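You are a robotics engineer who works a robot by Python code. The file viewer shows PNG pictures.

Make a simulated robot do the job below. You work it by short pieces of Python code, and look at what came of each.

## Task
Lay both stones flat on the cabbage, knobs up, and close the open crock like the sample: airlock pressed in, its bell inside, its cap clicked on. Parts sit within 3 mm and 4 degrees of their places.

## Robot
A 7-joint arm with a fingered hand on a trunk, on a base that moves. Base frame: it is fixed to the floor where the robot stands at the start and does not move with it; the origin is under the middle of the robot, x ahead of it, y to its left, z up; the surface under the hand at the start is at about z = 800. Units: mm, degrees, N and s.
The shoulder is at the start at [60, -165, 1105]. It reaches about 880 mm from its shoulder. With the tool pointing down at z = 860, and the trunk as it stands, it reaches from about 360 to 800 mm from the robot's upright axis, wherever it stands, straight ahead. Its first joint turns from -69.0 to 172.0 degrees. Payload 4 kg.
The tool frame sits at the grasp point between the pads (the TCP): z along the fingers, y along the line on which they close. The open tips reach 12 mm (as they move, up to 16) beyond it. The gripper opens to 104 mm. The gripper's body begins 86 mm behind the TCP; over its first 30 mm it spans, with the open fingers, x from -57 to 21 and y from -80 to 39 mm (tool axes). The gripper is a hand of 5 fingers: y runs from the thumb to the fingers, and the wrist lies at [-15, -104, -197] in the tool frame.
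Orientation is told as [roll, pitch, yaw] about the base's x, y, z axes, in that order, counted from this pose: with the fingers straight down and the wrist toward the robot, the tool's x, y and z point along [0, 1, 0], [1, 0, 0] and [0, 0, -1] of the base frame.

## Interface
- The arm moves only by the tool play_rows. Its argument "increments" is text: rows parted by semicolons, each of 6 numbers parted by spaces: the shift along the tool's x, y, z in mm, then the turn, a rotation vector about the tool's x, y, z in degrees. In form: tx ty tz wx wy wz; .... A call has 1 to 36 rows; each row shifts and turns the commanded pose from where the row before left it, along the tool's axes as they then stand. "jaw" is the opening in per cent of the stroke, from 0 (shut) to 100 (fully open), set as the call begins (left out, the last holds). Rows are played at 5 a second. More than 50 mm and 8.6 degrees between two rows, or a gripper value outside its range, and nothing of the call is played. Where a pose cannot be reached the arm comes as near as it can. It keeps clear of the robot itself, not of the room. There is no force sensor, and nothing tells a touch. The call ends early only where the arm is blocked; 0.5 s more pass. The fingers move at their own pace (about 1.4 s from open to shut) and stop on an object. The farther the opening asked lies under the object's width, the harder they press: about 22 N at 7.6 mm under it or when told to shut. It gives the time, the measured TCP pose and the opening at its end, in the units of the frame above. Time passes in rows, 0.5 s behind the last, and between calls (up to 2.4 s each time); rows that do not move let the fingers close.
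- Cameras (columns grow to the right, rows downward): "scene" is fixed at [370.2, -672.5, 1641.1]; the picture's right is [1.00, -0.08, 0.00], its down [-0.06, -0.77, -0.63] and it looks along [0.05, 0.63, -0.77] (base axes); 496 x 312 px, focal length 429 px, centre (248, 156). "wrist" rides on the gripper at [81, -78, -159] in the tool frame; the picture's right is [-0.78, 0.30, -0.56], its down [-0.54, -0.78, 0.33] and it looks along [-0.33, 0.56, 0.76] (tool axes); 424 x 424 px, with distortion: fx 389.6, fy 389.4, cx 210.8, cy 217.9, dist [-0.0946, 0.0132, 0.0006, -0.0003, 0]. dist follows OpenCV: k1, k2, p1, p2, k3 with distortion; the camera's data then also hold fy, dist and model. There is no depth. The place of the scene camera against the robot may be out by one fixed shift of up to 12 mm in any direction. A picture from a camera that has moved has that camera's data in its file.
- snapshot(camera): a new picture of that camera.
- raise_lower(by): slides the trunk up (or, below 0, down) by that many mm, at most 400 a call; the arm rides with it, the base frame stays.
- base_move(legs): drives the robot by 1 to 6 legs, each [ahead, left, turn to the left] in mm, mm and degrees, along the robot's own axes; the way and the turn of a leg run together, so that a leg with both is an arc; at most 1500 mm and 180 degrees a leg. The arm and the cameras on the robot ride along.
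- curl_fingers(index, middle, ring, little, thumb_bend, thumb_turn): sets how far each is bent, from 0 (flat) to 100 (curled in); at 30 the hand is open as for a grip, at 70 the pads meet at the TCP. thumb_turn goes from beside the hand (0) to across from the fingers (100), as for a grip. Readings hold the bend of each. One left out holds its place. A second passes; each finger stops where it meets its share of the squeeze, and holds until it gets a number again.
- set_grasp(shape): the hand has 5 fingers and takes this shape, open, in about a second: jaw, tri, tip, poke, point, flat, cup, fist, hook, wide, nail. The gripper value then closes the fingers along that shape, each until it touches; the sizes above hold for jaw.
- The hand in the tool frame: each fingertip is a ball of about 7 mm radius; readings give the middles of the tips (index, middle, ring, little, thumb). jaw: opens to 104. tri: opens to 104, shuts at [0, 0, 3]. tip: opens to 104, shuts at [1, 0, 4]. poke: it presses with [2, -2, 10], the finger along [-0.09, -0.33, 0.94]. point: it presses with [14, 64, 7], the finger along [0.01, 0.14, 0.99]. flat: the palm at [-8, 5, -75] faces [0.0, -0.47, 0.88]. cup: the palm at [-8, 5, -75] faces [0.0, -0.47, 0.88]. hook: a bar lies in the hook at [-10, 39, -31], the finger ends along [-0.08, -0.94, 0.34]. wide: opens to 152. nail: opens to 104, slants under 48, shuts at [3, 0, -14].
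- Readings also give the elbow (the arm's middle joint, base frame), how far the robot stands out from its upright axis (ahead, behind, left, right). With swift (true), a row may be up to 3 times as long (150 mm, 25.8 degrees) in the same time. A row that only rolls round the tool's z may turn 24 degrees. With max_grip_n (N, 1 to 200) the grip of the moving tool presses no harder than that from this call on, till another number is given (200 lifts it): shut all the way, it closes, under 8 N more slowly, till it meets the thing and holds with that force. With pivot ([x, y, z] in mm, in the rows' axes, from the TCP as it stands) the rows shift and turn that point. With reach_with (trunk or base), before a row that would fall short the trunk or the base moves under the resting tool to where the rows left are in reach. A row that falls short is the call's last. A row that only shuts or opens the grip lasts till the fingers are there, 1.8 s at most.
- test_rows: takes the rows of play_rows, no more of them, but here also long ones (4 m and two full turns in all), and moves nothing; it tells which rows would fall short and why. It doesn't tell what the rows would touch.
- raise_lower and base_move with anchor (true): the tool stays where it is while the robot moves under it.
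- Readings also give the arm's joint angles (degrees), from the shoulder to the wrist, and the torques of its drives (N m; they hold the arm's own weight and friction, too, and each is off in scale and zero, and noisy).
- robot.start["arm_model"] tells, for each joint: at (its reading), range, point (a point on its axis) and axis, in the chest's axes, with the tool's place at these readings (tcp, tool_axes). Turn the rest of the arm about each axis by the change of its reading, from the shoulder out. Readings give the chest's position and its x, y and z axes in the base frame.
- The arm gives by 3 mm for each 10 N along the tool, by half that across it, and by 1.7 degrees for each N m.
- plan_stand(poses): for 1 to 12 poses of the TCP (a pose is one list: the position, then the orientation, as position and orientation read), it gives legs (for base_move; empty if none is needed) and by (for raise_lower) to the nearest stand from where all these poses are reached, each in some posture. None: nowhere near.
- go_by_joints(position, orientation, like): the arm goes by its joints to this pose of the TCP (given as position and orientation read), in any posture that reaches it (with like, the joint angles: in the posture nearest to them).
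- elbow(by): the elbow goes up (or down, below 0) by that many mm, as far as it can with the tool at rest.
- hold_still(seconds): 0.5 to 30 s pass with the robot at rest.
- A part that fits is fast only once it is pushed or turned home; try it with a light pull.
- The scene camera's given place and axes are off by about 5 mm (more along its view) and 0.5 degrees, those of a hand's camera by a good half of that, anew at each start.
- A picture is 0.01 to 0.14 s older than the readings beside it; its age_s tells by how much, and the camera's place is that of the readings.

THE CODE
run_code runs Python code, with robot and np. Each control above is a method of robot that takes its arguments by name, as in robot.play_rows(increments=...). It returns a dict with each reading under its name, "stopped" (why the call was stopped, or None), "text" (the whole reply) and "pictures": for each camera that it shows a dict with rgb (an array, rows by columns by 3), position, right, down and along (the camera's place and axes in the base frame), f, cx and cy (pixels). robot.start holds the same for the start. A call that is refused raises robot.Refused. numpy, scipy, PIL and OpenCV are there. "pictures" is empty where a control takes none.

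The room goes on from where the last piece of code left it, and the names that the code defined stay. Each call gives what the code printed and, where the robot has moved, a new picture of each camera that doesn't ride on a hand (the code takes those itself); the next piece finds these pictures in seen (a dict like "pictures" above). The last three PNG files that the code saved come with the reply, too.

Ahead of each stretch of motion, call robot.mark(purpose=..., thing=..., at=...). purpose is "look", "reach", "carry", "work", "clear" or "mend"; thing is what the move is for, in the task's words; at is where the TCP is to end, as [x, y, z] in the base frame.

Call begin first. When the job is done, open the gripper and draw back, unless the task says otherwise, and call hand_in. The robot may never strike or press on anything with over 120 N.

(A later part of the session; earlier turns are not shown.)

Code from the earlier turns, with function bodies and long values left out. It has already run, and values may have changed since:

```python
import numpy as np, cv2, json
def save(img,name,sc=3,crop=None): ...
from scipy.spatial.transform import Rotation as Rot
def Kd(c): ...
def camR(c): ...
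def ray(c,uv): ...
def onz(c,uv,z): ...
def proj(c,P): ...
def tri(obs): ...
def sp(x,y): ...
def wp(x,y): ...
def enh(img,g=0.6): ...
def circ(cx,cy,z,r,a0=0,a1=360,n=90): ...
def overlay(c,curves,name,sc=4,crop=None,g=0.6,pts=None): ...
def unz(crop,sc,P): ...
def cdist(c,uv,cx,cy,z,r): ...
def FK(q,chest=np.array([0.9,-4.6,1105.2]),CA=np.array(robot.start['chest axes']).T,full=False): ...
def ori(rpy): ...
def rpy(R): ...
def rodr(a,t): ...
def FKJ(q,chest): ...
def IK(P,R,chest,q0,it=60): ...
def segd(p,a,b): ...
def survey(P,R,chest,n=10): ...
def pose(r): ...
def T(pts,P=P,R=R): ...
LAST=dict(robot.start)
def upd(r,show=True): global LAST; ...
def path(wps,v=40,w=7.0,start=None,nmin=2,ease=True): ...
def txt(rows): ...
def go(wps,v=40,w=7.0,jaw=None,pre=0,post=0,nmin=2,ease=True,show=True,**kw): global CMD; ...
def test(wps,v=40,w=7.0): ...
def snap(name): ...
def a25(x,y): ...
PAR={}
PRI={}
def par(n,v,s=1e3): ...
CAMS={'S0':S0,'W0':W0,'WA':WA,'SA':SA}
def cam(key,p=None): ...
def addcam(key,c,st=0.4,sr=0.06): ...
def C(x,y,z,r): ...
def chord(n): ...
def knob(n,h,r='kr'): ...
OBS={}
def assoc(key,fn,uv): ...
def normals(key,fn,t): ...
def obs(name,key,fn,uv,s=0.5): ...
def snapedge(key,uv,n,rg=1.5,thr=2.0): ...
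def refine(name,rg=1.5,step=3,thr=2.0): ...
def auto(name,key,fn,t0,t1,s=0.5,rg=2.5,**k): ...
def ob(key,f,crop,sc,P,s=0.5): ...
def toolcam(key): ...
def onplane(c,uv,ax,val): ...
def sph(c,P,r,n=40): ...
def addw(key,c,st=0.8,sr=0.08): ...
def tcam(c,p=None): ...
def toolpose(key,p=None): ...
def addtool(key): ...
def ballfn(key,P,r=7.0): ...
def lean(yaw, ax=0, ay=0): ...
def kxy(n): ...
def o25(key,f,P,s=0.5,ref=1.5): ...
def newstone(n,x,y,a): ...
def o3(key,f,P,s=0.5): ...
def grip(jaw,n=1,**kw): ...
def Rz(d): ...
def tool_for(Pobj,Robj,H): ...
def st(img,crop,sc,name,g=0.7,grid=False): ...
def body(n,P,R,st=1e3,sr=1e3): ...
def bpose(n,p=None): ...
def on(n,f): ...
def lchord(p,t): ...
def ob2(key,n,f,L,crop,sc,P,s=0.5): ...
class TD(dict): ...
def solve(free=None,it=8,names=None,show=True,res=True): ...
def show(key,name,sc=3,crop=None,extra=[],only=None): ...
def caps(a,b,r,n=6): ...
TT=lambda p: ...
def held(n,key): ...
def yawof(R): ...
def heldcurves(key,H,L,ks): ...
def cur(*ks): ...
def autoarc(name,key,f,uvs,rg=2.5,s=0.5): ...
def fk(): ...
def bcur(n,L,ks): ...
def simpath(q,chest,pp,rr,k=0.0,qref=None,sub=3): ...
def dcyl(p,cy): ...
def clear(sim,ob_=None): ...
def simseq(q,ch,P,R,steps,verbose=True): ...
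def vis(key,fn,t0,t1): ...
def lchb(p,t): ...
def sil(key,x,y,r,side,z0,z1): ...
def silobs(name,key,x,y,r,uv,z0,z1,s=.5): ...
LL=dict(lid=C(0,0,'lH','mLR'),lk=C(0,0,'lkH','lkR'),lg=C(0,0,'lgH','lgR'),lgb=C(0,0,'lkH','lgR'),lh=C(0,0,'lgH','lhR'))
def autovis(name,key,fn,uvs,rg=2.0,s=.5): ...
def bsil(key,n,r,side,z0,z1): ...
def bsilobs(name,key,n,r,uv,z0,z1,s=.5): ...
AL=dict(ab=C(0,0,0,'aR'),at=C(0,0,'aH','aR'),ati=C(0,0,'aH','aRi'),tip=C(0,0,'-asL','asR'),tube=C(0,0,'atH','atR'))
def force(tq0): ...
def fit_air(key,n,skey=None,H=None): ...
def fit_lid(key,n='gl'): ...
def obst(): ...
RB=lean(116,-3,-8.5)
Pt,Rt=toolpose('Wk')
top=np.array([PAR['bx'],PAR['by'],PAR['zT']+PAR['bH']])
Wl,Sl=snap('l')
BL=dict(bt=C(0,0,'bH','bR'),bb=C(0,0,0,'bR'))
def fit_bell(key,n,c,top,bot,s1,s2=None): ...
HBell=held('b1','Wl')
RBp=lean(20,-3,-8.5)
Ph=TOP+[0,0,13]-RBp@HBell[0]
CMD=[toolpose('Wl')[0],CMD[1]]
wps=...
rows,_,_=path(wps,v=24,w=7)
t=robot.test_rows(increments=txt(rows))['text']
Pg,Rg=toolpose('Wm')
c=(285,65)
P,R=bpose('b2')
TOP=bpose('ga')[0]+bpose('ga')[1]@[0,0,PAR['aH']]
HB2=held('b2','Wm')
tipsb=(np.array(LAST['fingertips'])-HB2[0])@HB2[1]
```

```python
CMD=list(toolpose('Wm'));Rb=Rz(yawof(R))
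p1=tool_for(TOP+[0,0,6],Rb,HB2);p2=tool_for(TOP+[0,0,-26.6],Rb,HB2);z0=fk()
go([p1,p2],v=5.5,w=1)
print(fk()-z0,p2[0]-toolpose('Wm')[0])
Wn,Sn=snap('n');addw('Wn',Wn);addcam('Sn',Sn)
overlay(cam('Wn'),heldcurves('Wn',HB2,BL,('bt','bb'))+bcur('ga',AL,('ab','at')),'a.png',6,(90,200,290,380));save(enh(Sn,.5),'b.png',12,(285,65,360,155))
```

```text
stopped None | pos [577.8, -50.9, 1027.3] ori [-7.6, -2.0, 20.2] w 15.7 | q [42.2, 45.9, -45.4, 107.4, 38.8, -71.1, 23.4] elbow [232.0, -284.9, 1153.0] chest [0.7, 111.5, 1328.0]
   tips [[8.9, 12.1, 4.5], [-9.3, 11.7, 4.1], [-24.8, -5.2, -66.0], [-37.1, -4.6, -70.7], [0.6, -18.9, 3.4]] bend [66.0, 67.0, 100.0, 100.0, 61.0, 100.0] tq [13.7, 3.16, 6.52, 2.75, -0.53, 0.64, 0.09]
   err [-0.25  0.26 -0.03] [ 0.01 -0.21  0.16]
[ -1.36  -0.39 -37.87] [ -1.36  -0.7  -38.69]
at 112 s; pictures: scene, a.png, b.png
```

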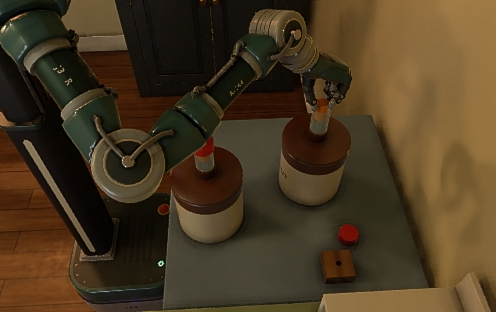

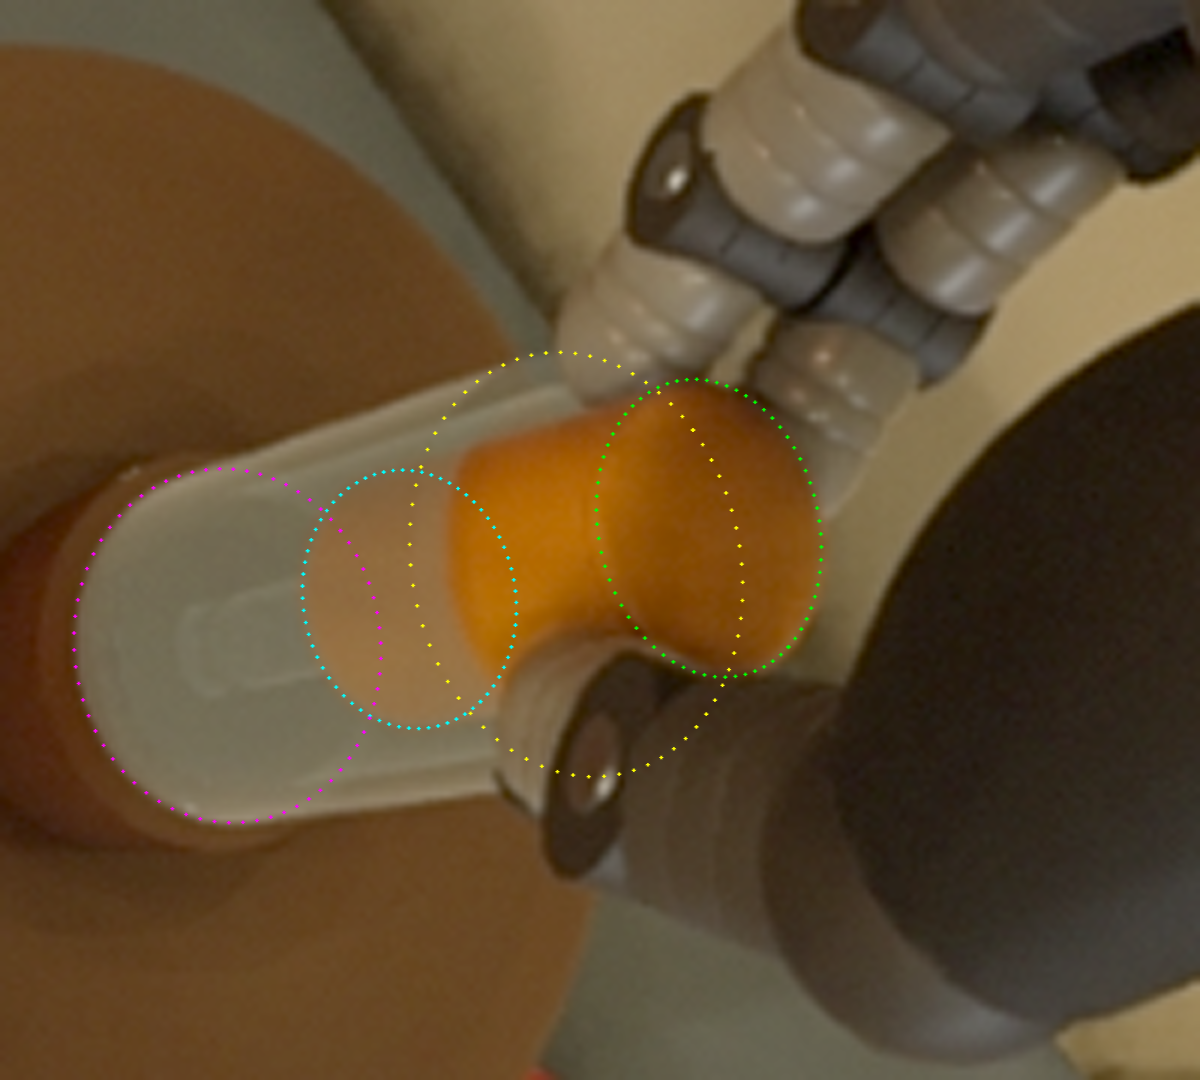

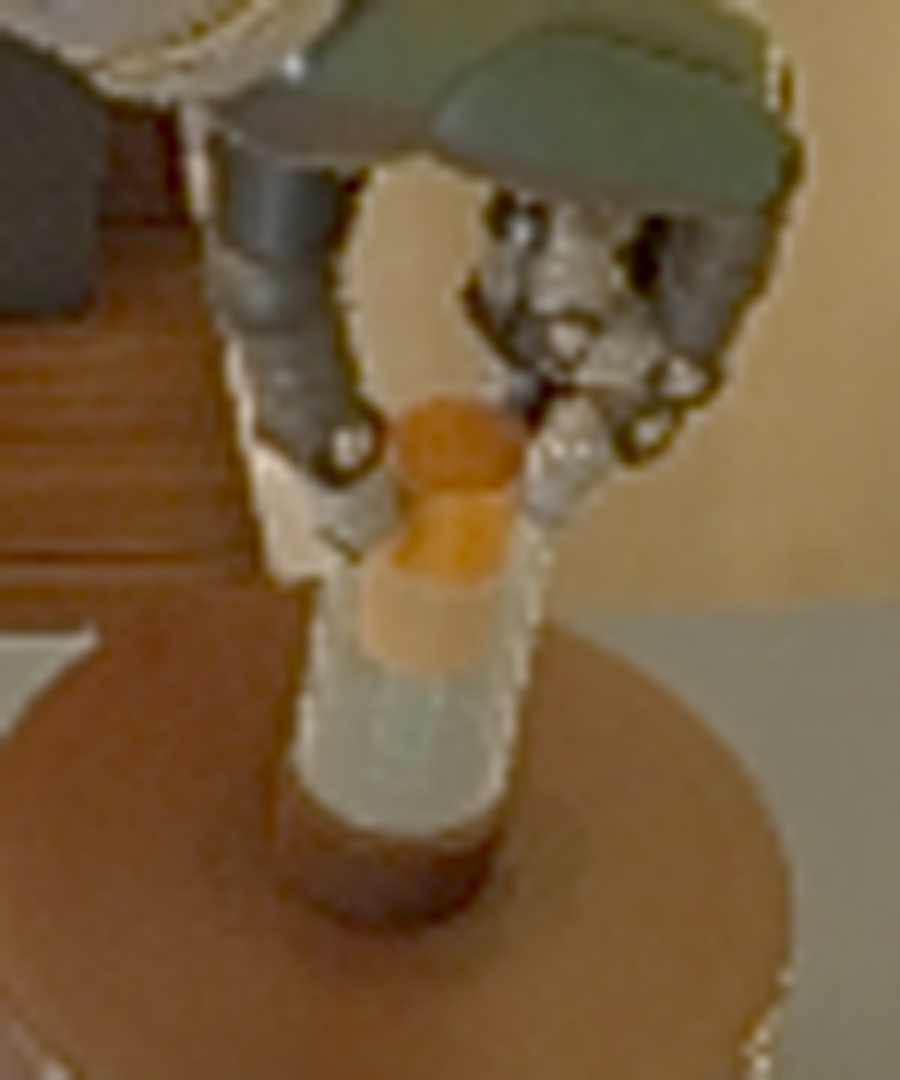

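```python
robot.mark(purpose='clear',thing='bell',at=[578,-58,1055])
Rk=CMD[1];P_=CMD[0].copy()
go([(P_+[0,0,10],Rk),(P_+[1,-5,28],lean(22,-2,-5))],v=10,jaw=64,pre=2)
Wo,So=snap('o');addw('Wo',Wo);addcam('So',So)
body('b3',[*TOP[:2],PAR['zT']+PAR['mbb']],np.eye(3),sr=5);PRI['b3rz']=(0,.01)
overlay(cam('Wo'),bcur('b3',BL,('bt','bb'))+bcur('ga',AL,('ab','at')),'a.png',6,(60,200,280,380));st(Wo,(60,200,280,380),6,'b.png');save(enh(So,.5),'c.png',12,(285,65,360,155))
```

```text
stopped None | pos [579.0, -55.1, 1054.9] ori [-5.3, -2.2, 22.2] w 68.1 | q [45.4, 48.1, -44.4, 107.6, 46.1, -71.2, 20.7] elbow [234.7, -294.4, 1171.4] chest [0.8, 111.0, 1325.8]
   tips [[9.3, 39.4, 4.3], [-8.1, 39.6, 4.5], [-24.6, -6.9, -54.7], [-36.9, -7.8, -62.3], [-0.3, -41.5, 2.6]] bend [44.0, 44.0, 95.0, 96.0, 43.0, 99.0] tq [13.6, 2.87, 6.75, 2.93, -0.25, 0.51, 0.08]
   err [-0.05  1.06 -0.43] [-0.2 -0.3  0.1]
at 115 s; pictures: scene, a.png, b.png, c.png
```

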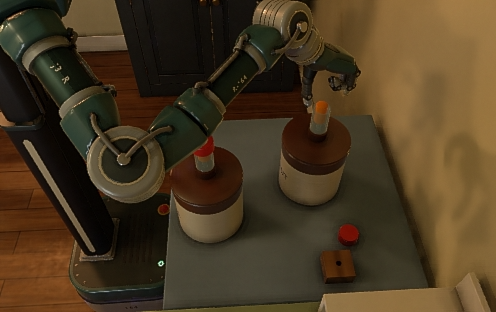

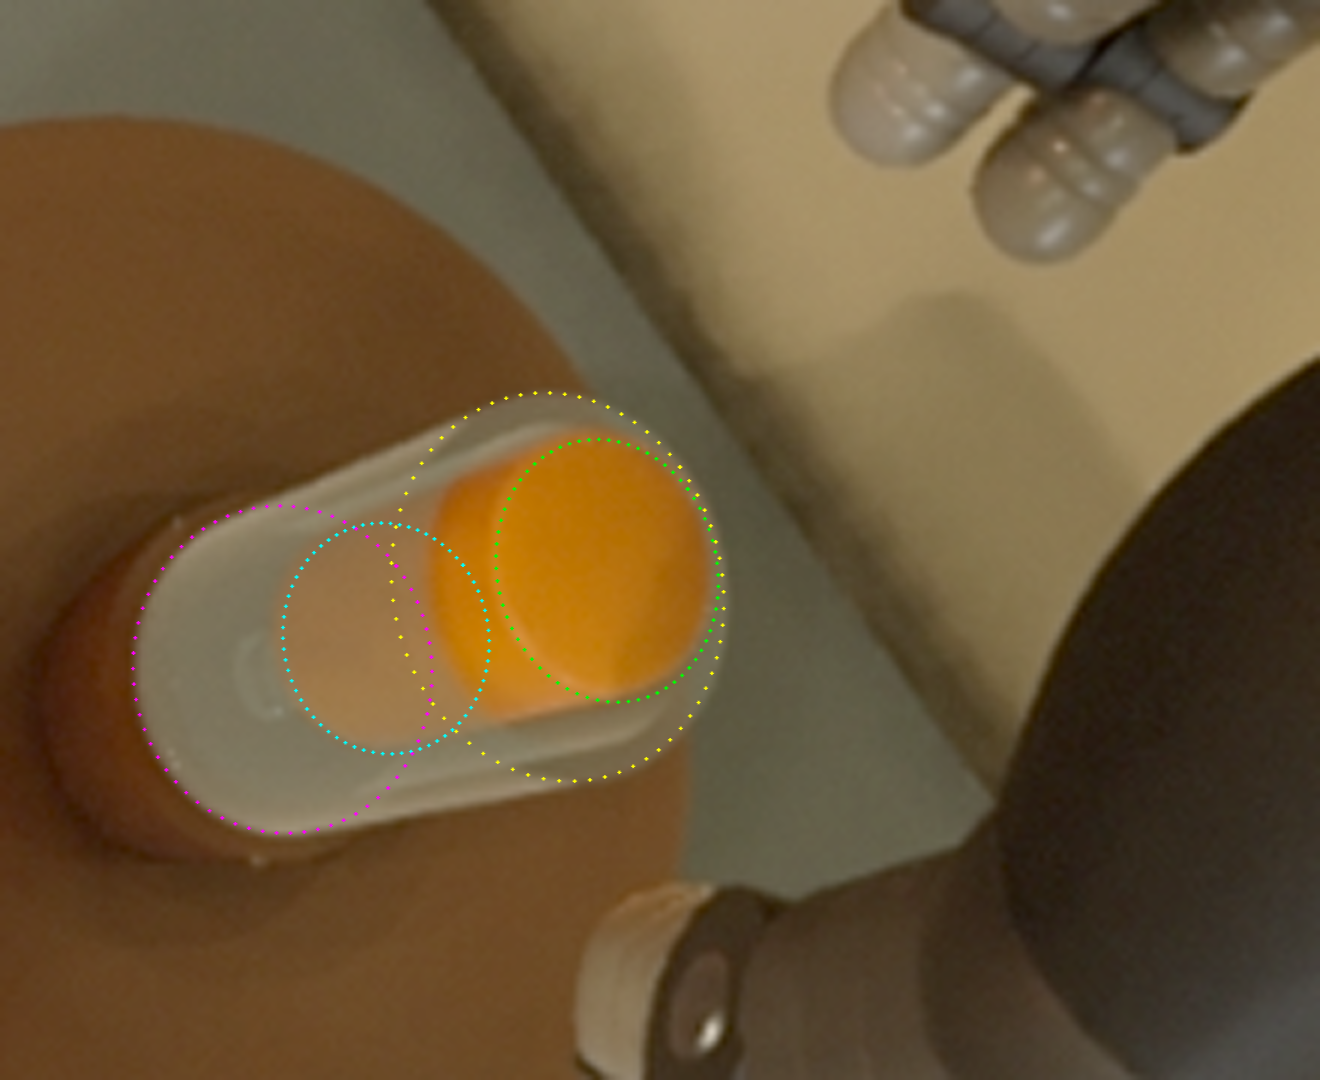

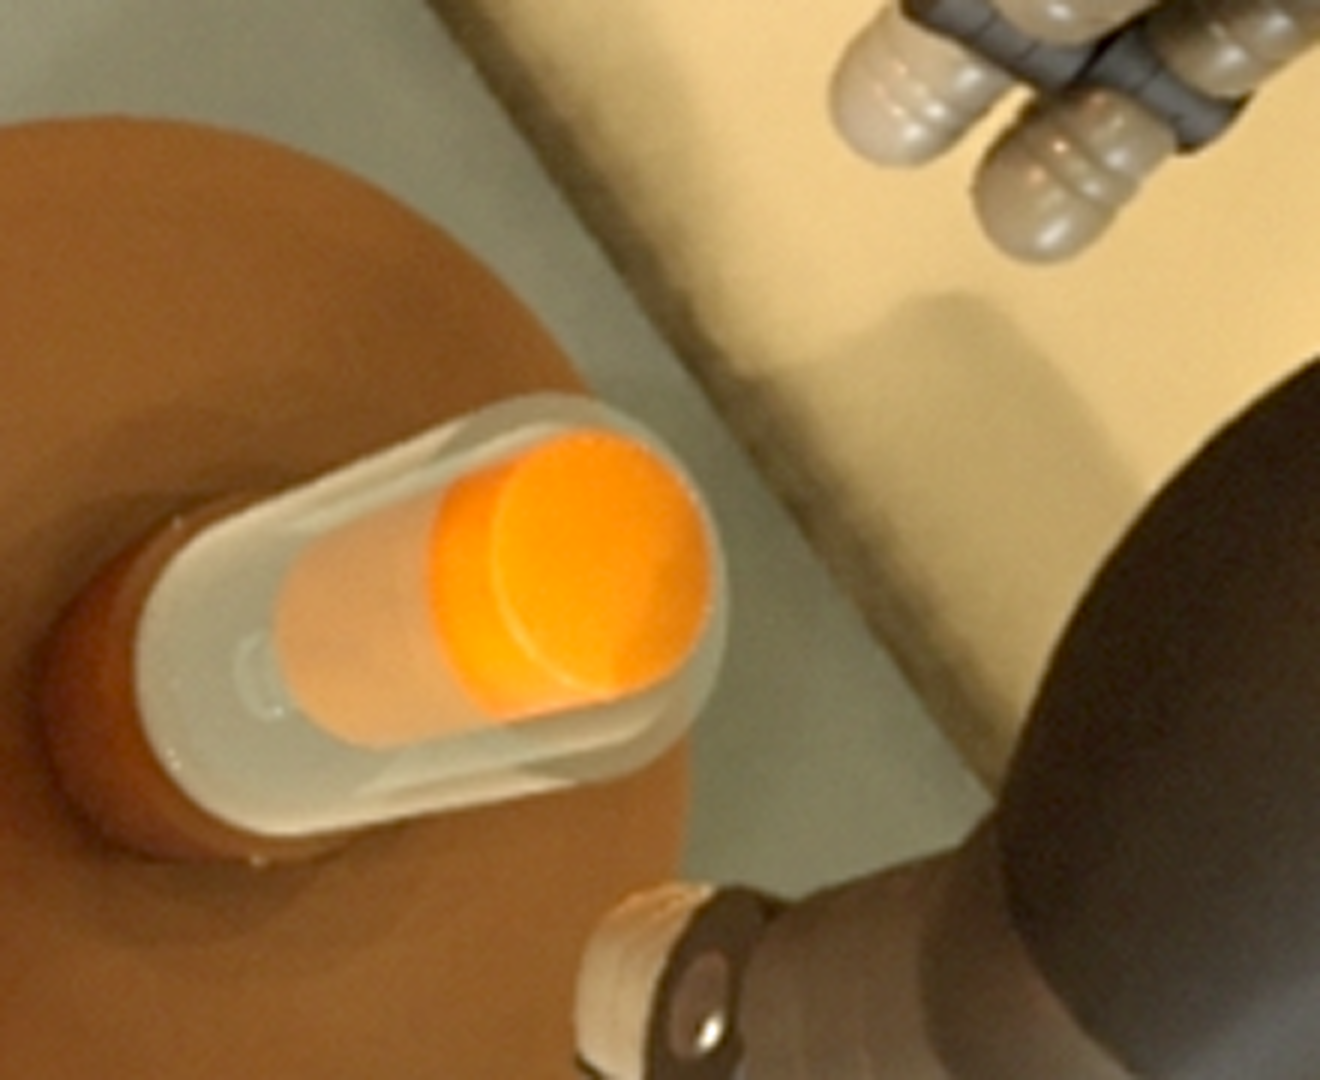

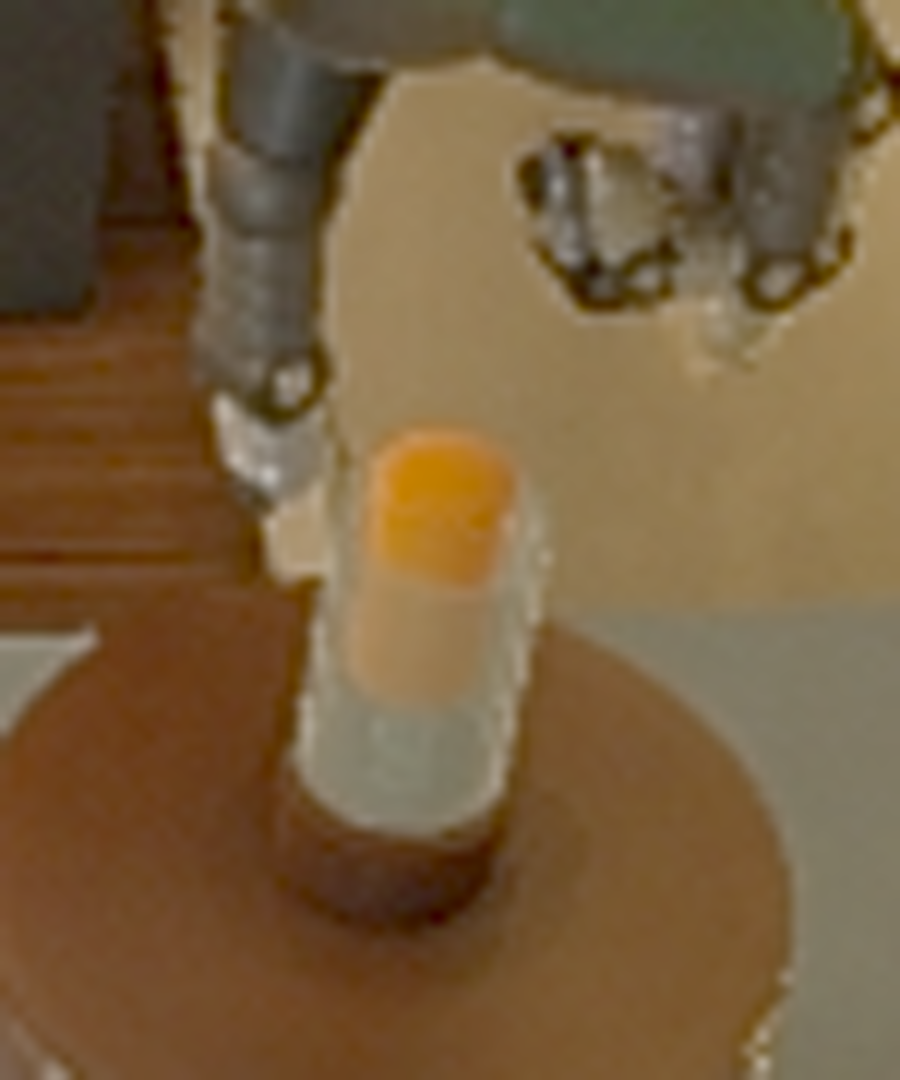

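```python
c=(60,200)
fit_bell('Wo','b3',c,[(545,440),(595,428),(650,450),(698,510),(710,580),(690,650),(640,688)],[(305,550),(280,590),(277,640),(300,705),(345,740),(385,746)],[(330,537),(400,507),(500,460)],[(420,740),(500,722),(580,703)])
ob2('Wo','ga','ab',AL,c,6,[(190,542),(150,595),(135,665),(155,750),(215,815),(290,836)])
ob2('Wo','ga','at',AL,c,6,[(490,405),(550,392),(620,412),(690,480),(728,580),(715,680),(670,750),(610,778)])
bsilobs('Wos1','Wo','ga','aR',unz(c,6,[(230,520),(340,468),(450,420)]),-10,70);bsilobs('Wos2','Wo','ga','aR',unz(c,6,[(330,831),(450,808),(560,787)]),-10,70)
ob2('Wo','gl2','lid',LL,c,6,[(10,128),(130,116),(270,140),(410,208),(520,305),(580,385)])
c=(285,65)
ob2('So','b3','bt',BL,c,12,[(373,475),(395,440),(440,425),(490,440),(515,480)],.6);ob2('So','b3','bb',BL,c,12,[(350,660),(370,695),(410,708),(450,703),(478,680)],.6)
solve(it=4,show=False)
for k in('Wob3bt','Wob3bb','Wobs1','Wobs2','Wogaab','Wogaat','Wos1','Wos2','Wogl2lid','Sob3bt','Sob3bb'):refine(k,1.0,step=2)
solve(it=6,res=('Wo','So'),show=('b3','ga','mbb','mab','mP','p'))
P,R=bpose('b3');A=bpose('ga')[0];print('bell vs airlock',P-A,'sample',PAR['mbb']-PAR['mab'],'tilt',np.degrees(np.arccos(R[2,2])))
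blk=onz(cam('S0'),np.array([sp(*u) for u in[(860,757),(1003,753),(1028,880),(876,886)]]),PAR['zT']+PAR['ab']);print(blk)
_o=obst
def obst():
    o=_o();zt=PAR['zT']+PAR['ab']
    for i,t in enumerate(np.linspace(0.08,0.92,7)): p=blk[0]+(blk[1]-blk[0])*t;o['blk%d'%i]=(p[0],p[1]-4,5,zt)
    o['collar']=(PAR['cx'],PAR['cy'],21,PAR['zT']+262);return o
CAP=np.array([PAR['px'],PAR['py'],0]);RC=lean(24,-2)
PGC=CAP+[0,0,PAR['zT']+13.5]-RC@np.array([0.1,-0.6,3.7]);print(PGC)
CMD=[(CMD[0]+toolpose('Wo')[0])/2,CMD[1]]
wps=[((600,-130,1052),lean(24,-2,-2)),((630,-212,960),RC),(PGC+[0,0,100],RC),(PGC+[0,0,42],RC)]
simseq(LAST['joint angles'],LAST['chest position'],CMD[0],CMD[1],[('go',wps),('go',[(PGC,RC)])])
rows,_,_=path(wps,v=32)
t=robot.test_rows(increments=txt(rows))['text'];print(len(rows),t)
```

```text
1 px=636.88(0.37)  py=-217.42(0.38)  pR=21.49(0.10)  pH=22.53(0.34)  mP=244.89(0.46)  mab=193.09(0.45)  mbb=217.06(0.49)  gax=576.05(0.32)  gay=-52.11(0.41)  gaz=954.30(0.73)  garx=-0.00(0.12)  gary=-0.18(0.16)  garz=-0.00(0.01)  b3x=575.55(0.37)  b3y=-50.71(0.42)  b3z=978.49(0.80)  b3rx=0.11(0.22)  b3ry=-0.02(0.38)  b3rz=0.00(0.01)
Wob3bt:0.33  Wob3bb:0.15  Wobs1:0.23  Wobs2:0.13  Wogaab:0.09  Wogaat:0.12  Wos1:0.09  Wos2:0.07  Wogl2lid:0.12  Sob3bt:0.20  Sob3bb:0.52
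bell vs airlock [-0.5   1.4  24.19] sample 23.965503955157345 tilt 0.10864360071298014
[[ 565.78 -263.62  794.55]
 [ 627.33 -266.57  794.55]
 [ 624.55 -323.87  794.55]
 [ 561.56 -321.54  794.55]]
[ 637.35 -217.32  778.41]
   go ([(35, 'hand', 'collar', 0), (49, 'hand', 'blk3', 10), (49, 'hand', 'blk4', 10)], 'jm 38', 'q', array([ 37.,  39., -40.,  51.,  77., -39., -39.]), 'elb', array([ 237., -252., 1117.]))
   go ([(30, 'hand', 'blk4', 3), (31, 'hand', 'blk5', 3), (32, 'hand', 'blk3', 3)], 'jm 37', 'q', array([ 38.,  33., -38.,  39.,  82., -37., -51.]), 'elb', array([ 252., -224., 1105.]))
13 every row is in reach
fingertips at the last pose, as now bent (base frame): [[671.0, -193.0, 818.0], [678.0, -208.0, 818.0], [640.0, -244.0, 875.0], [644.0, -255.0, 882.0], [600.0, -235.0, 815.0]]
at 115 s; pictures: scene
```

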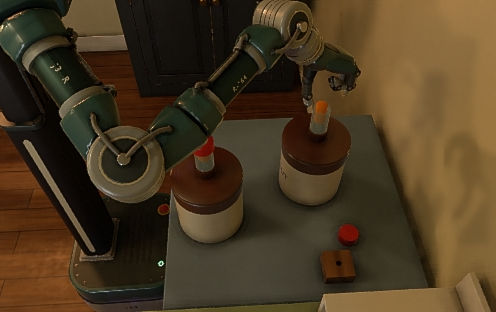

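```python
robot.mark(purpose='reach',thing='cap',at=PGC.round().tolist())
r=go(wps,v=32,jaw=60)
print(r['text'] if isinstance(r,dict) else r)
W,S=snap('p')
addw('Wp',W); addcam('Sp',S)
```

```text
stopped None | pos [638.2, -217.3, 818.6] ori [-0.2, -2.2, 24.3] w 62.6 | q [37.0, 37.8, -37.8, 49.7, 76.6, -40.4, -40.3] elbow [234.8, -248.8, 1114.9] chest [1.1, 110.5, 1325.8]
   tips [[7.9, 38.0, 4.0], [-7.6, 37.8, 4.0], [-24.6, -6.9, -54.7], [-35.1, -8.4, -62.7], [-0.3, -39.0, 3.5]] bend [46.0, 46.0, 95.0, 96.0, 46.0, 99.0] tq [15.74, 6.0, 4.37, 3.53, 0.23, 0.42, 0.14]
   err [ 0.85  0.02 -1.81] [-0.1  -0.26  0.29]
t: 119.0
position: [638.2, -217.3, 818.6]
orientation: [-0.2, -2.2, 24.3]
gripper_width: 62.6
shape: tri
bend: [46.0, 46.0, 95.0, 96.0, 46.0, 99.0]
fingertips: [[7.9, 38.0, 4.0], [-7.6, 37.8, 4.0], [-24.6, -6.9, -54.7], [-35.1, -8.4, -62.7], [-0.3, -39.0, 3.5]]
joint angles: [37.0, 37.8, -37.8, 49.7, 76.6, -40.4, -40.3]
joint torques: [15.74, 6.0, 4.37, 3.53, 0.23, 0.42, 0.14]
elbow: [234.8, -248.8, 1114.9]
joints allow a turn about the tool's z of: [120.0, -20.0]
trunk travel left (down, up): [-821.0, 89.0]
robot x, y, heading: [-1.5, 113.3, 0.2]
stands out: [711.0, 240.0, 240.0, 448.0]
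chest position: [1.1, 110.5, 1325.8]
chest axes: [[1.0, -0.0014, -0.0026], [0.0014, 1.0, 0.0032], [0.0026, -0.0033, 1.0]]
at 119 s; pictures: scene
```

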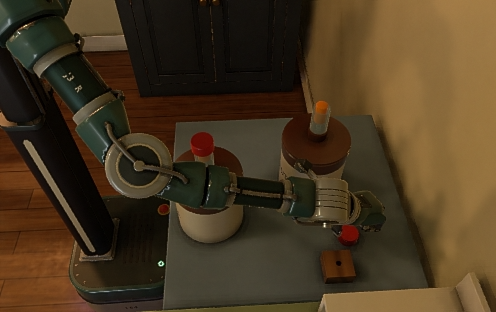

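```python
overlay(cam('Wp'),cur('pt','pb'),'a.png',2)
overlay(cam('Sp'),cur('pt','pb'),'b.png',8,(310,190,400,270))
print({k:round(v,2) for k,v in PAR.items() if k.startswith('p') or k.startswith('m')})
print([k for k in OBS if 'pt' in k or 'pb' in k or 'cap' in k or 'ps' in k])
```

```text
{'mx': 329.88, 'my': -133.83, 'mL': 163.5, 'mLR': 75.98, 'px': 636.88, 'py': -217.42, 'pR': 21.49, 'pH': 22.53, 'mP': 244.89, 'mab': 193.09, 'mkH': 189.65, 'mkb': 168.0, 'mbb': 217.06}
['S0mcapt', 'S0mcapb', 'S0pt', 'S0pb', 'W0pt', 'W0pb', 'WAmcapb', 'WAmcapt', 'WApt', 'W0bpt', 'W0bpb', 'WZ2pt', 'Wapt', 'Wapb']
at 119 s; pictures: a.png, b.png
```

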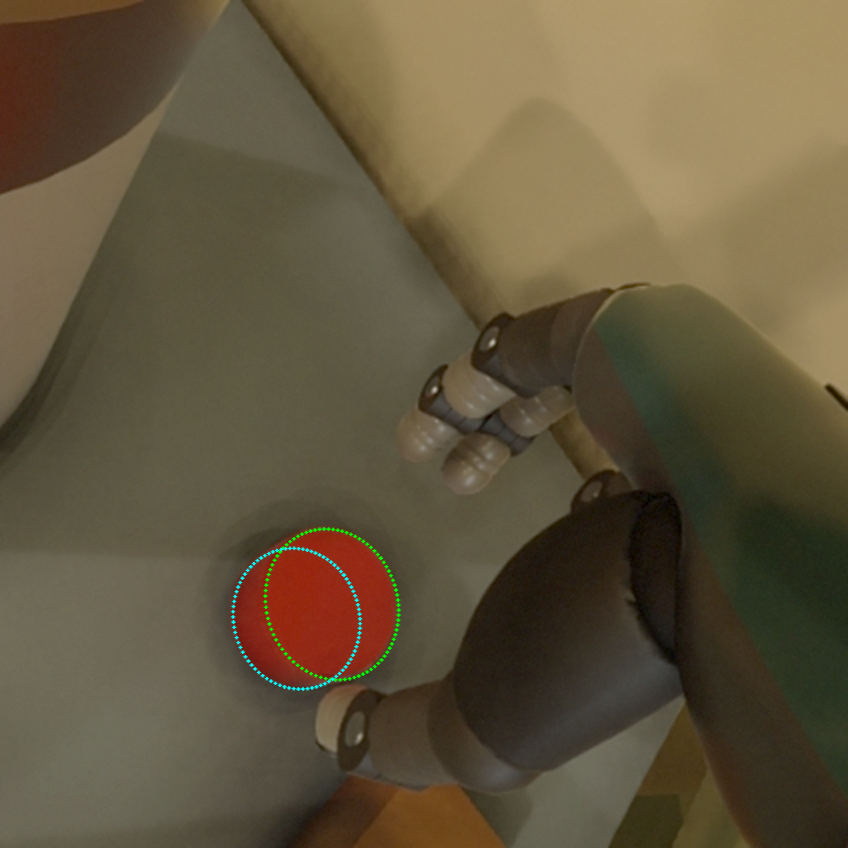

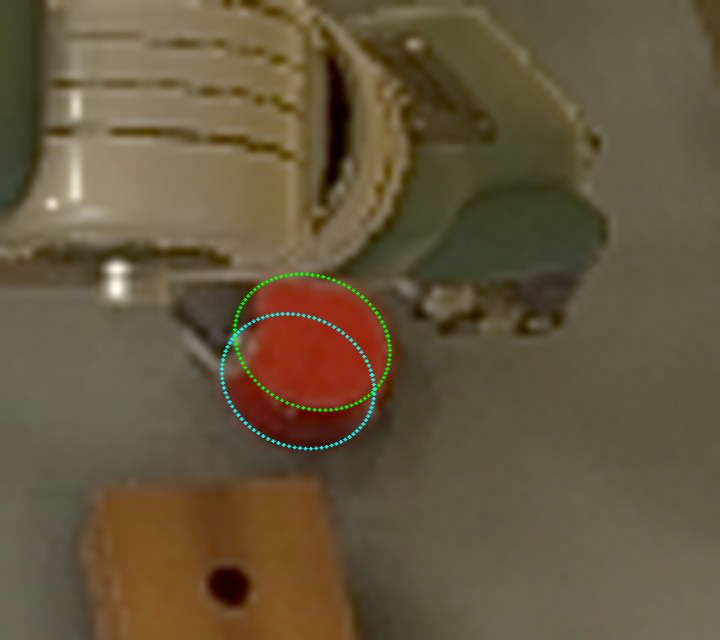

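```python
st(CAMS['Wp'],(105,250,215,360),8,'a.png')
overlay(cam('Wp'),cur('pt','pb'),'b.png',8,(105,250,215,360))
print(CMD[0],rpy(CMD[1]) , toolpose('Wp')[0])
```

```text
[ 637.35 -217.32  820.41] [ 0. -2. 24.] [ 638.8  -217.63  819.94]
at 119 s; pictures: a.png, b.png
```

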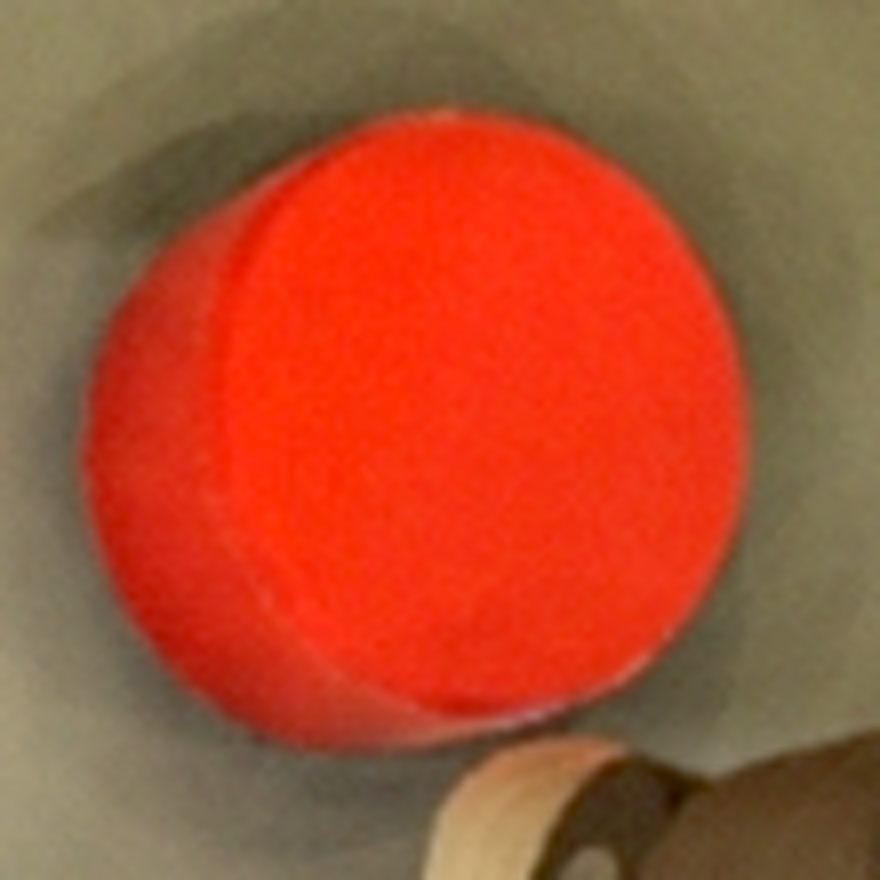

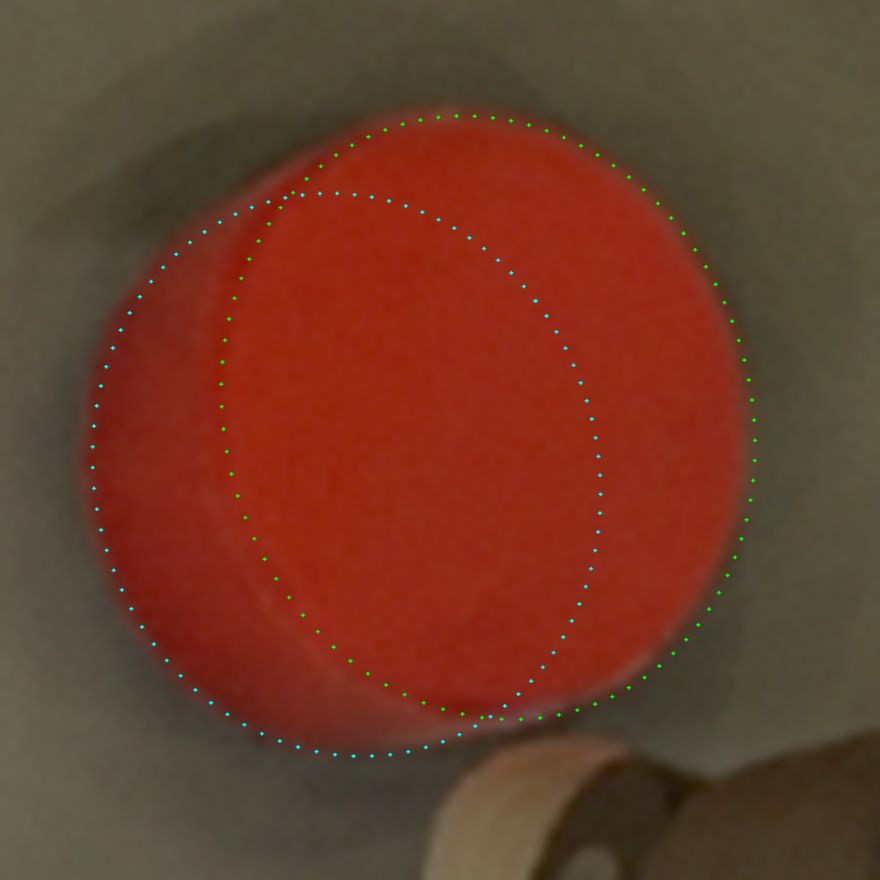

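```python
c=(105,250,215,360)
ob('Wp','pt',c,8,[(380,117),(450,108),(540,128),(630,185),(700,265),(740,360),(747,450),(728,550),(680,632),(620,684),(560,708)])
ob('Wp','pb',c,8,[(170,243),(115,310),(88,390),(84,480),(108,580),(165,668),(240,728),(330,752)])
for k in('Wppt','Wppb'): refine(k,1.2)
solve(show=('p','zT'),res='Wp')
Pt,Rt=toolpose('Wp'); e=Pt-CMD[0]; print('tool err',e)
PG2=np.array([PAR['px']+0.45,PAR['py']+0.1,778.6])-0.7*e*np.array([1,1,0]); print(PG2)
robot.mark(purpose='reach',thing='cap',at=PG2.round().tolist())
r=go([(PG2,RC)],v=14)
tqa=np.array(LAST['joint torques'])
W,S=snap('q'); addw('Wq',W); addcam('Sq',S)
overlay(cam('Wq'),cur('pt','pb'),'a.png',4,(120,170,320,370))
```

```text
2 zT=761.17(0.65)  px=636.91(0.35)  py=-217.32(0.35)  pR=21.52(0.09)  pH=22.35(0.29)
Wppt:0.18  Wppb:0.14
tool err [ 1.56 -0.79 -0.11]
[ 636.27 -216.67  778.6 ]
stopped None | pos [636.9, -217.7, 776.6] ori [-0.2, -2.2, 24.3] w 62.6 | q [37.9, 32.1, -35.5, 38.0, 80.8, -37.9, -52.1] elbow [250.6, -222.7, 1104.3] chest [1.2, 110.7, 1325.8]
   tips [[7.9, 38.0, 4.0], [-7.6, 37.8, 4.0], [-24.6, -6.9, -54.7], [-35.1, -8.4, -62.7], [-0.3, -39.0, 3.5]] bend [46.0, 46.0, 95.0, 96.0, 46.0, 99.0] tq [15.9, 4.96, 3.36, 3.62, 0.33, 0.44, 0.03]
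   err [ 0.63 -1.03 -2.  ] [-0.1  -0.26  0.29]
at 120 s; pictures: scene, a.png
```

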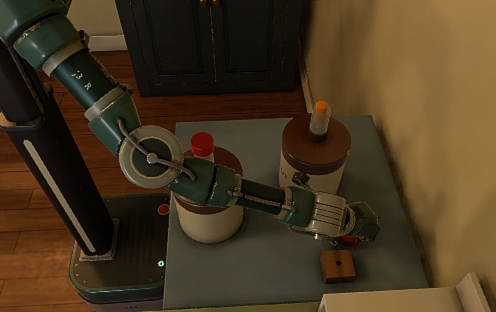

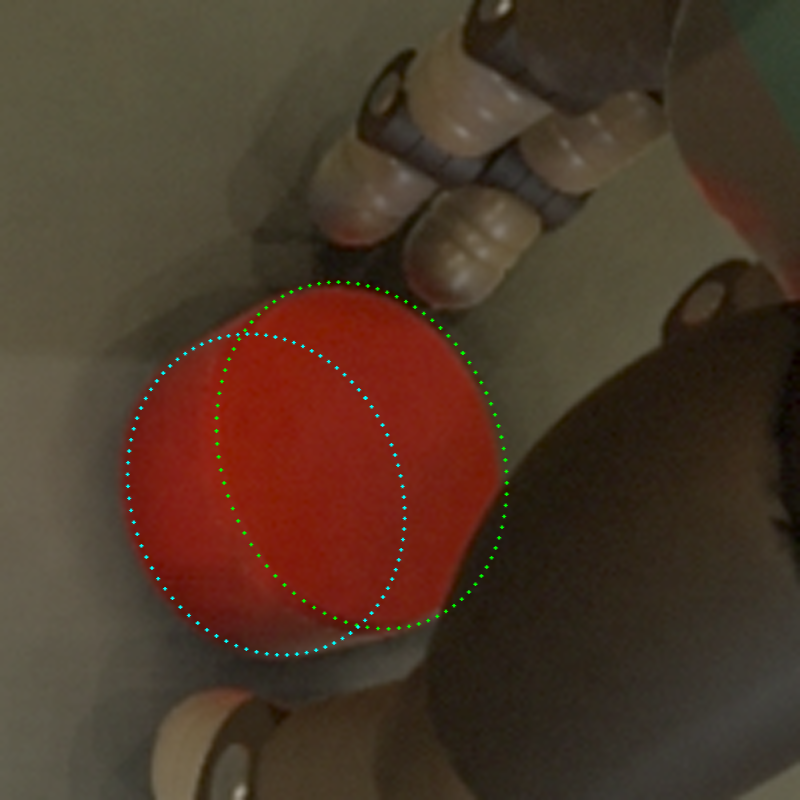

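```python
r=grip(0,max_grip_n=22)
W,S=snap('r'); addw('Wr',W); addcam('Sr',S)
overlay(cam('Wr'),cur('pt','pb'),'a.png',5,(130,200,290,360))
st(CAMS['Wr'],(130,200,290,360),5,'b.png')
print(force(tqa))
```

```text
stopped None | pos [637.1, -217.6, 776.8] ori [-0.2, -2.2, 24.3] w 32.7 | q [37.9, 32.1, -35.5, 38.1, 80.8, -37.8, -52.0] elbow [250.6, -222.7, 1104.3] chest [1.2, 110.7, 1325.8]
   tips [[8.9, 23.0, 4.4], [-9.0, 24.3, 4.6], [-24.8, -7.3, -61.1], [-36.2, -7.1, -67.4], [0.6, -26.6, 2.8]] bend [58.0, 58.0, 99.0, 100.0, 55.0, 100.0] tq [14.53, 5.26, 3.31, 3.47, 0.28, 0.43, -0.01]
[-0.    0.3   1.45]
at 122 s; pictures: scene, a.png, b.png
```

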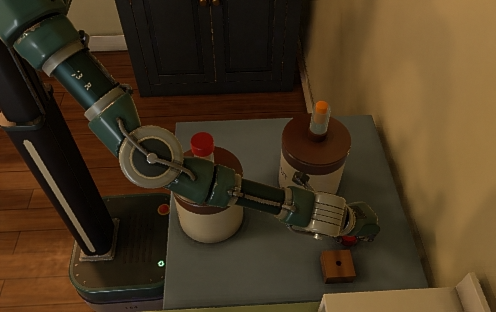

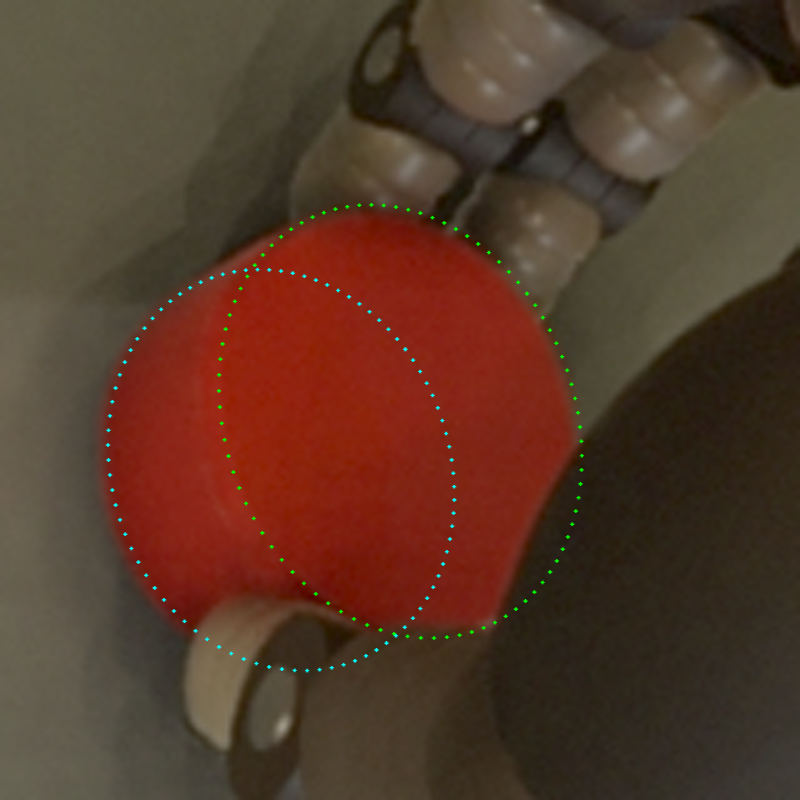

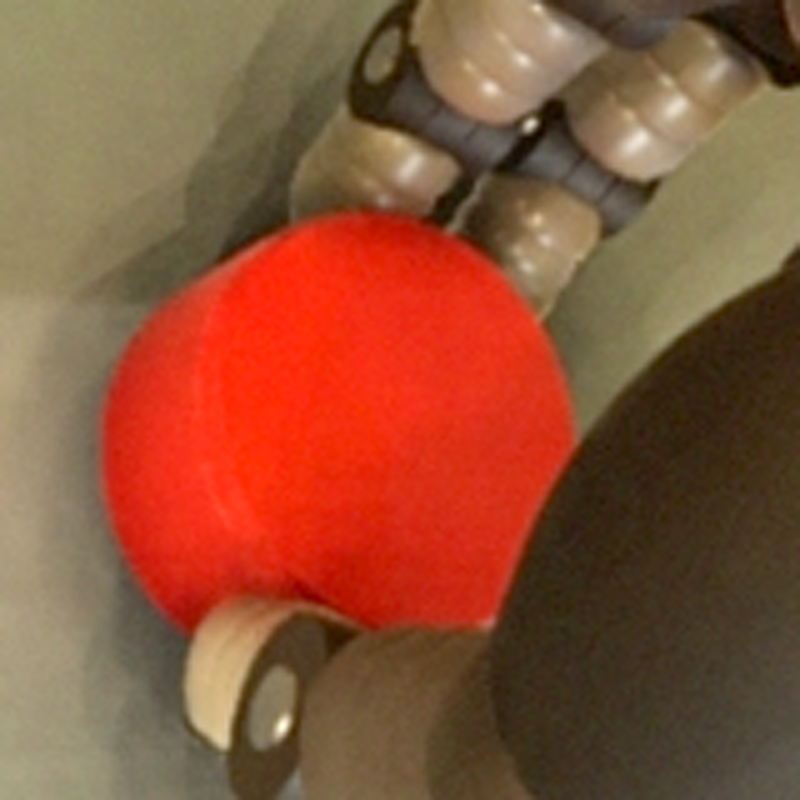

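```python
PL=dict(pt=C(0,0,'pH','pR'),pb=C(0,0,0,'pR'))
# picture q: the cap still on the table
c=(120,170,320,370)
ob('Wq','pt',c,4,[(300,290),(340,284),(400,302),(450,345),(485,400),(502,460)])
ob('Wq','pb',c,4,[(185,355),(140,405),(123,470),(130,540),(165,605),(220,647),(280,660)])
for k in('Wqpt','Wqpb'): refine(k,1.2)
body('cp1',[PAR['px'],PAR['py'],PAR['zT']],np.eye(3),st=1.5,sr=1.5); PRI['cp1rz']=(0,.01); PRI['cp1z']=(PAR['zT'],0.5)
c=(130,200,290,360)
ob2('Wr','cp1','pt',PL,c,5,[(320,219),(370,210),(440,228),(500,268),(545,325),(570,395),(575,430)])
ob2('Wr','cp1','pb',PL,c,5,[(180,293),(130,345),(104,420),(105,490),(130,570),(175,625)])
for k in('Wrcp1pt','Wrcp1pb'): refine(k,1.2)
solve(show=('p','zT','cp1'),res=('Wr','Wq'))
HC=held('cp1','Wr'); print(HC[0], np.degrees(Rot.from_matrix(bpose('cp1')[1]).as_rotvec()))
show('Wr','a.png',5,c,extra=bcur('cp1',PL,['pt','pb']))
Pa,Ra=bpose('ga'); print(Pa,Ra[:,2],PAR['aH'])
print(bpose('cp1'),toolpose('Wr'))
```

```text
3 zT=761.10(0.60)  px=636.84(0.34)  py=-217.32(0.33)  pR=21.53(0.08)  pH=22.36(0.24)  cp1x=636.27(0.88)  cp1y=-217.16(0.76)  cp1z=761.17(0.47)  cp1rx=0.70(0.70)  cp1ry=0.01(1.19)  cp1rz=-0.00(0.01)
Wqpt:0.29  Wqpb:0.32  Wrcp1pt:0.34  Wrcp1pb:0.12
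[ 0.61 -1.94 16.22] [ 0.7   0.01 -0.  ]
[576.03 -52.13 954.25] [-0. -0.  1.] 59.64426727287911
(array([ 636.27, -217.16,  761.17]), array([[ 1.  ,  0.  ,  0.  ],
       [ 0.  ,  1.  , -0.01],
       [-0.  ,  0.01,  1.  ]])) (array([ 637.68, -217.12,  777.45]), array([[-0.41,  0.91,  0.04],
       [ 0.91,  0.41,  0.01],
       [-0.  ,  0.04, -1.  ]]))
at 122 s; pictures: a.png
```

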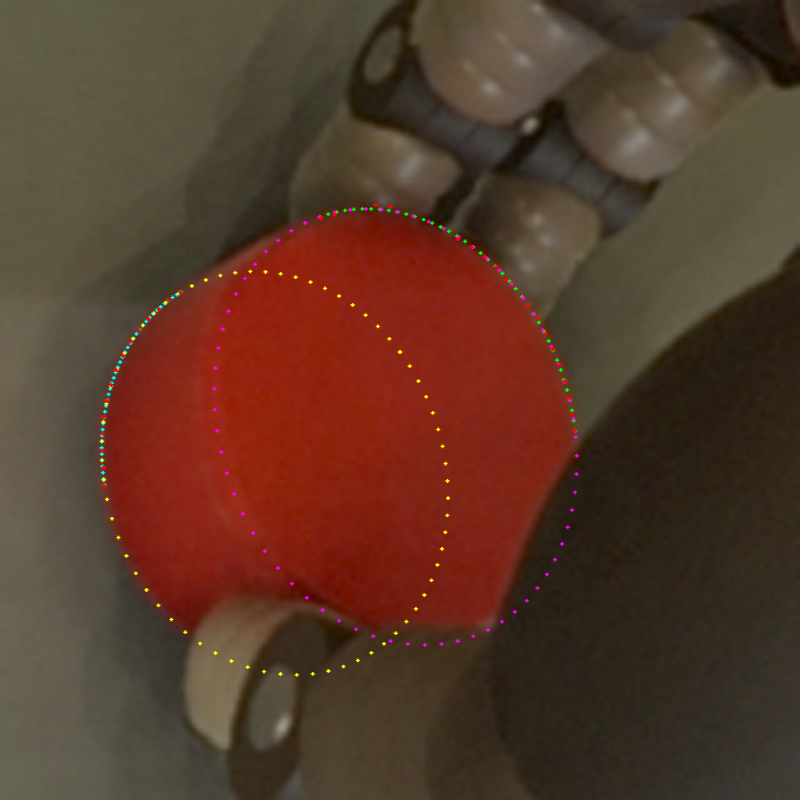

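```python
for p,R in wps[::max(1,len(wps)//10)]: print(np.round(p,1),rpy(R))
print(len(wps))
Rh=RC.copy()
Pov=np.array([Pa[0],Pa[1],1033.0])-Rh@HC[0]
print(Pov)
from scipy.interpolate import PchipInterpolator as PI
K=np.array([CMD[0],CMD[0]+[0,0,40],[633,-208,900],[620,-175,1000],[600,-115,1058],[582,-66,1064],Pov+[0,0,4],Pov])
s=np.r_[0,np.cumsum(np.linalg.norm(np.diff(K,axis=0),axis=1))]
f=PI(s,K); wc=[(f(x),Rh) for x in np.linspace(0,s[-1],30)[1:]]
q0=LAST['joint angles'];ch0=LAST['chest position']
simseq(q0,ch0,CMD[0],CMD[1],[('go',wc)])
rows,pp,rr=path(wc,32,7); print(len(rows)); print(robot.test_rows(increments=txt(rows))['text'])
for p in pp: print(np.round(p,0), round(np.hypot(p[0]-Pa[0],p[1]-Pa[1]),0))
```

```text
[ 600 -130 1052] [-2.   -2.   24.03]
[ 630 -212  960] [ 0. -2. 24.]
[ 637.4 -217.3  878.4] [ 0. -2. 24.]
[ 637.4 -217.3  820.4] [ 0. -2. 24.]
4
[ 577.54  -52.13 1049.27]
   go ([(32, 'hand', 'collar', 11), (33, 'hand', 'blk4', 0), (33, 'hand', 'blk5', 0)], 'jm 39', 'q', array([ 43.,  48., -41., 105.,  52., -68.,  16.]), 'elb', array([ 235., -292., 1163.]))
15
every row is in reach
fingertips at the last pose, as now bent (base frame): [[595.0, -35.0, 1045.0], [603.0, -51.0, 1045.0], [579.0, -79.0, 1109.0], [583.0, -89.0, 1115.0], [553.0, -63.0, 1044.0]]
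[ 636. -217.  779.] 175.0
[ 636. -217.  789.] 175.0
[ 636. -217.  811.] 175.0
[ 636. -216.  841.] 174.0
[ 635. -213.  870.] 171.0
[ 633. -208.  899.] 166.0
[ 631. -202.  928.] 160.0
[ 627. -194.  957.] 151.0
[ 623. -183.  984.] 139.0
[ 618. -169. 1010.] 124.0
[ 612. -152. 1033.] 106.0
[ 605. -130. 1051.] 83.0
[ 596. -104. 1060.] 55.0
[ 586.  -76. 1064.] 26.0
[ 579.  -56. 1059.] 5.0
[ 578.  -52. 1049.] 2.0
at 122 s; pictures: scene
```

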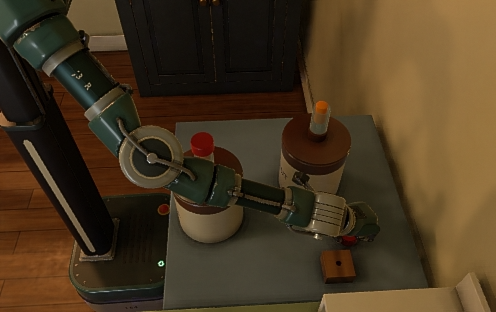

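```python
robot.mark(purpose='carry',thing='cap',at=[round(Pov[0]),round(Pov[1]),1022])
r=go(wc,v=32)
tq0=np.array(LAST['joint torques'])
W,S=snap('s'); addw('Ws',W); addcam('Ss',S)
overlay(cam('Ws'),heldcurves('Ws',HC,PL,['pt','pb'])+bcur('ga',AL,['ab','at']),'a.png',4,(70,190,290,410))
st(CAMS['Ws'],(70,190,290,410),4,'b.png')
overlay(cam('Ss'),heldcurves('Ss',HC,PL,['pt','pb'])+bcur('ga',AL,['ab','at']),'c.png',10,(285,65,365,150))
```

```text
stopped None | pos [577.6, -50.9, 1050.6] ori [-0.2, -2.2, 24.3] w 32.1 | q [44.5, 48.9, -43.2, 105.3, 52.9, -67.6, 17.3] elbow [230.6, -297.2, 1171.9] chest [0.8, 111.0, 1325.3]
   tips [[8.9, 23.0, 4.4], [-8.8, 22.6, 4.1], [-25.0, -5.3, -64.6], [-36.4, -5.6, -70.2], [1.2, -27.0, 2.1]] bend [58.0, 58.0, 100.0, 100.0, 55.0, 100.0] tq [13.84, 3.58, 6.69, 2.24, -0.24, 0.67, 0.06]
   err [0.06 1.23 1.33] [-0.1  -0.26  0.29]
at 126 s; pictures: scene, a.png, b.png, c.png
```

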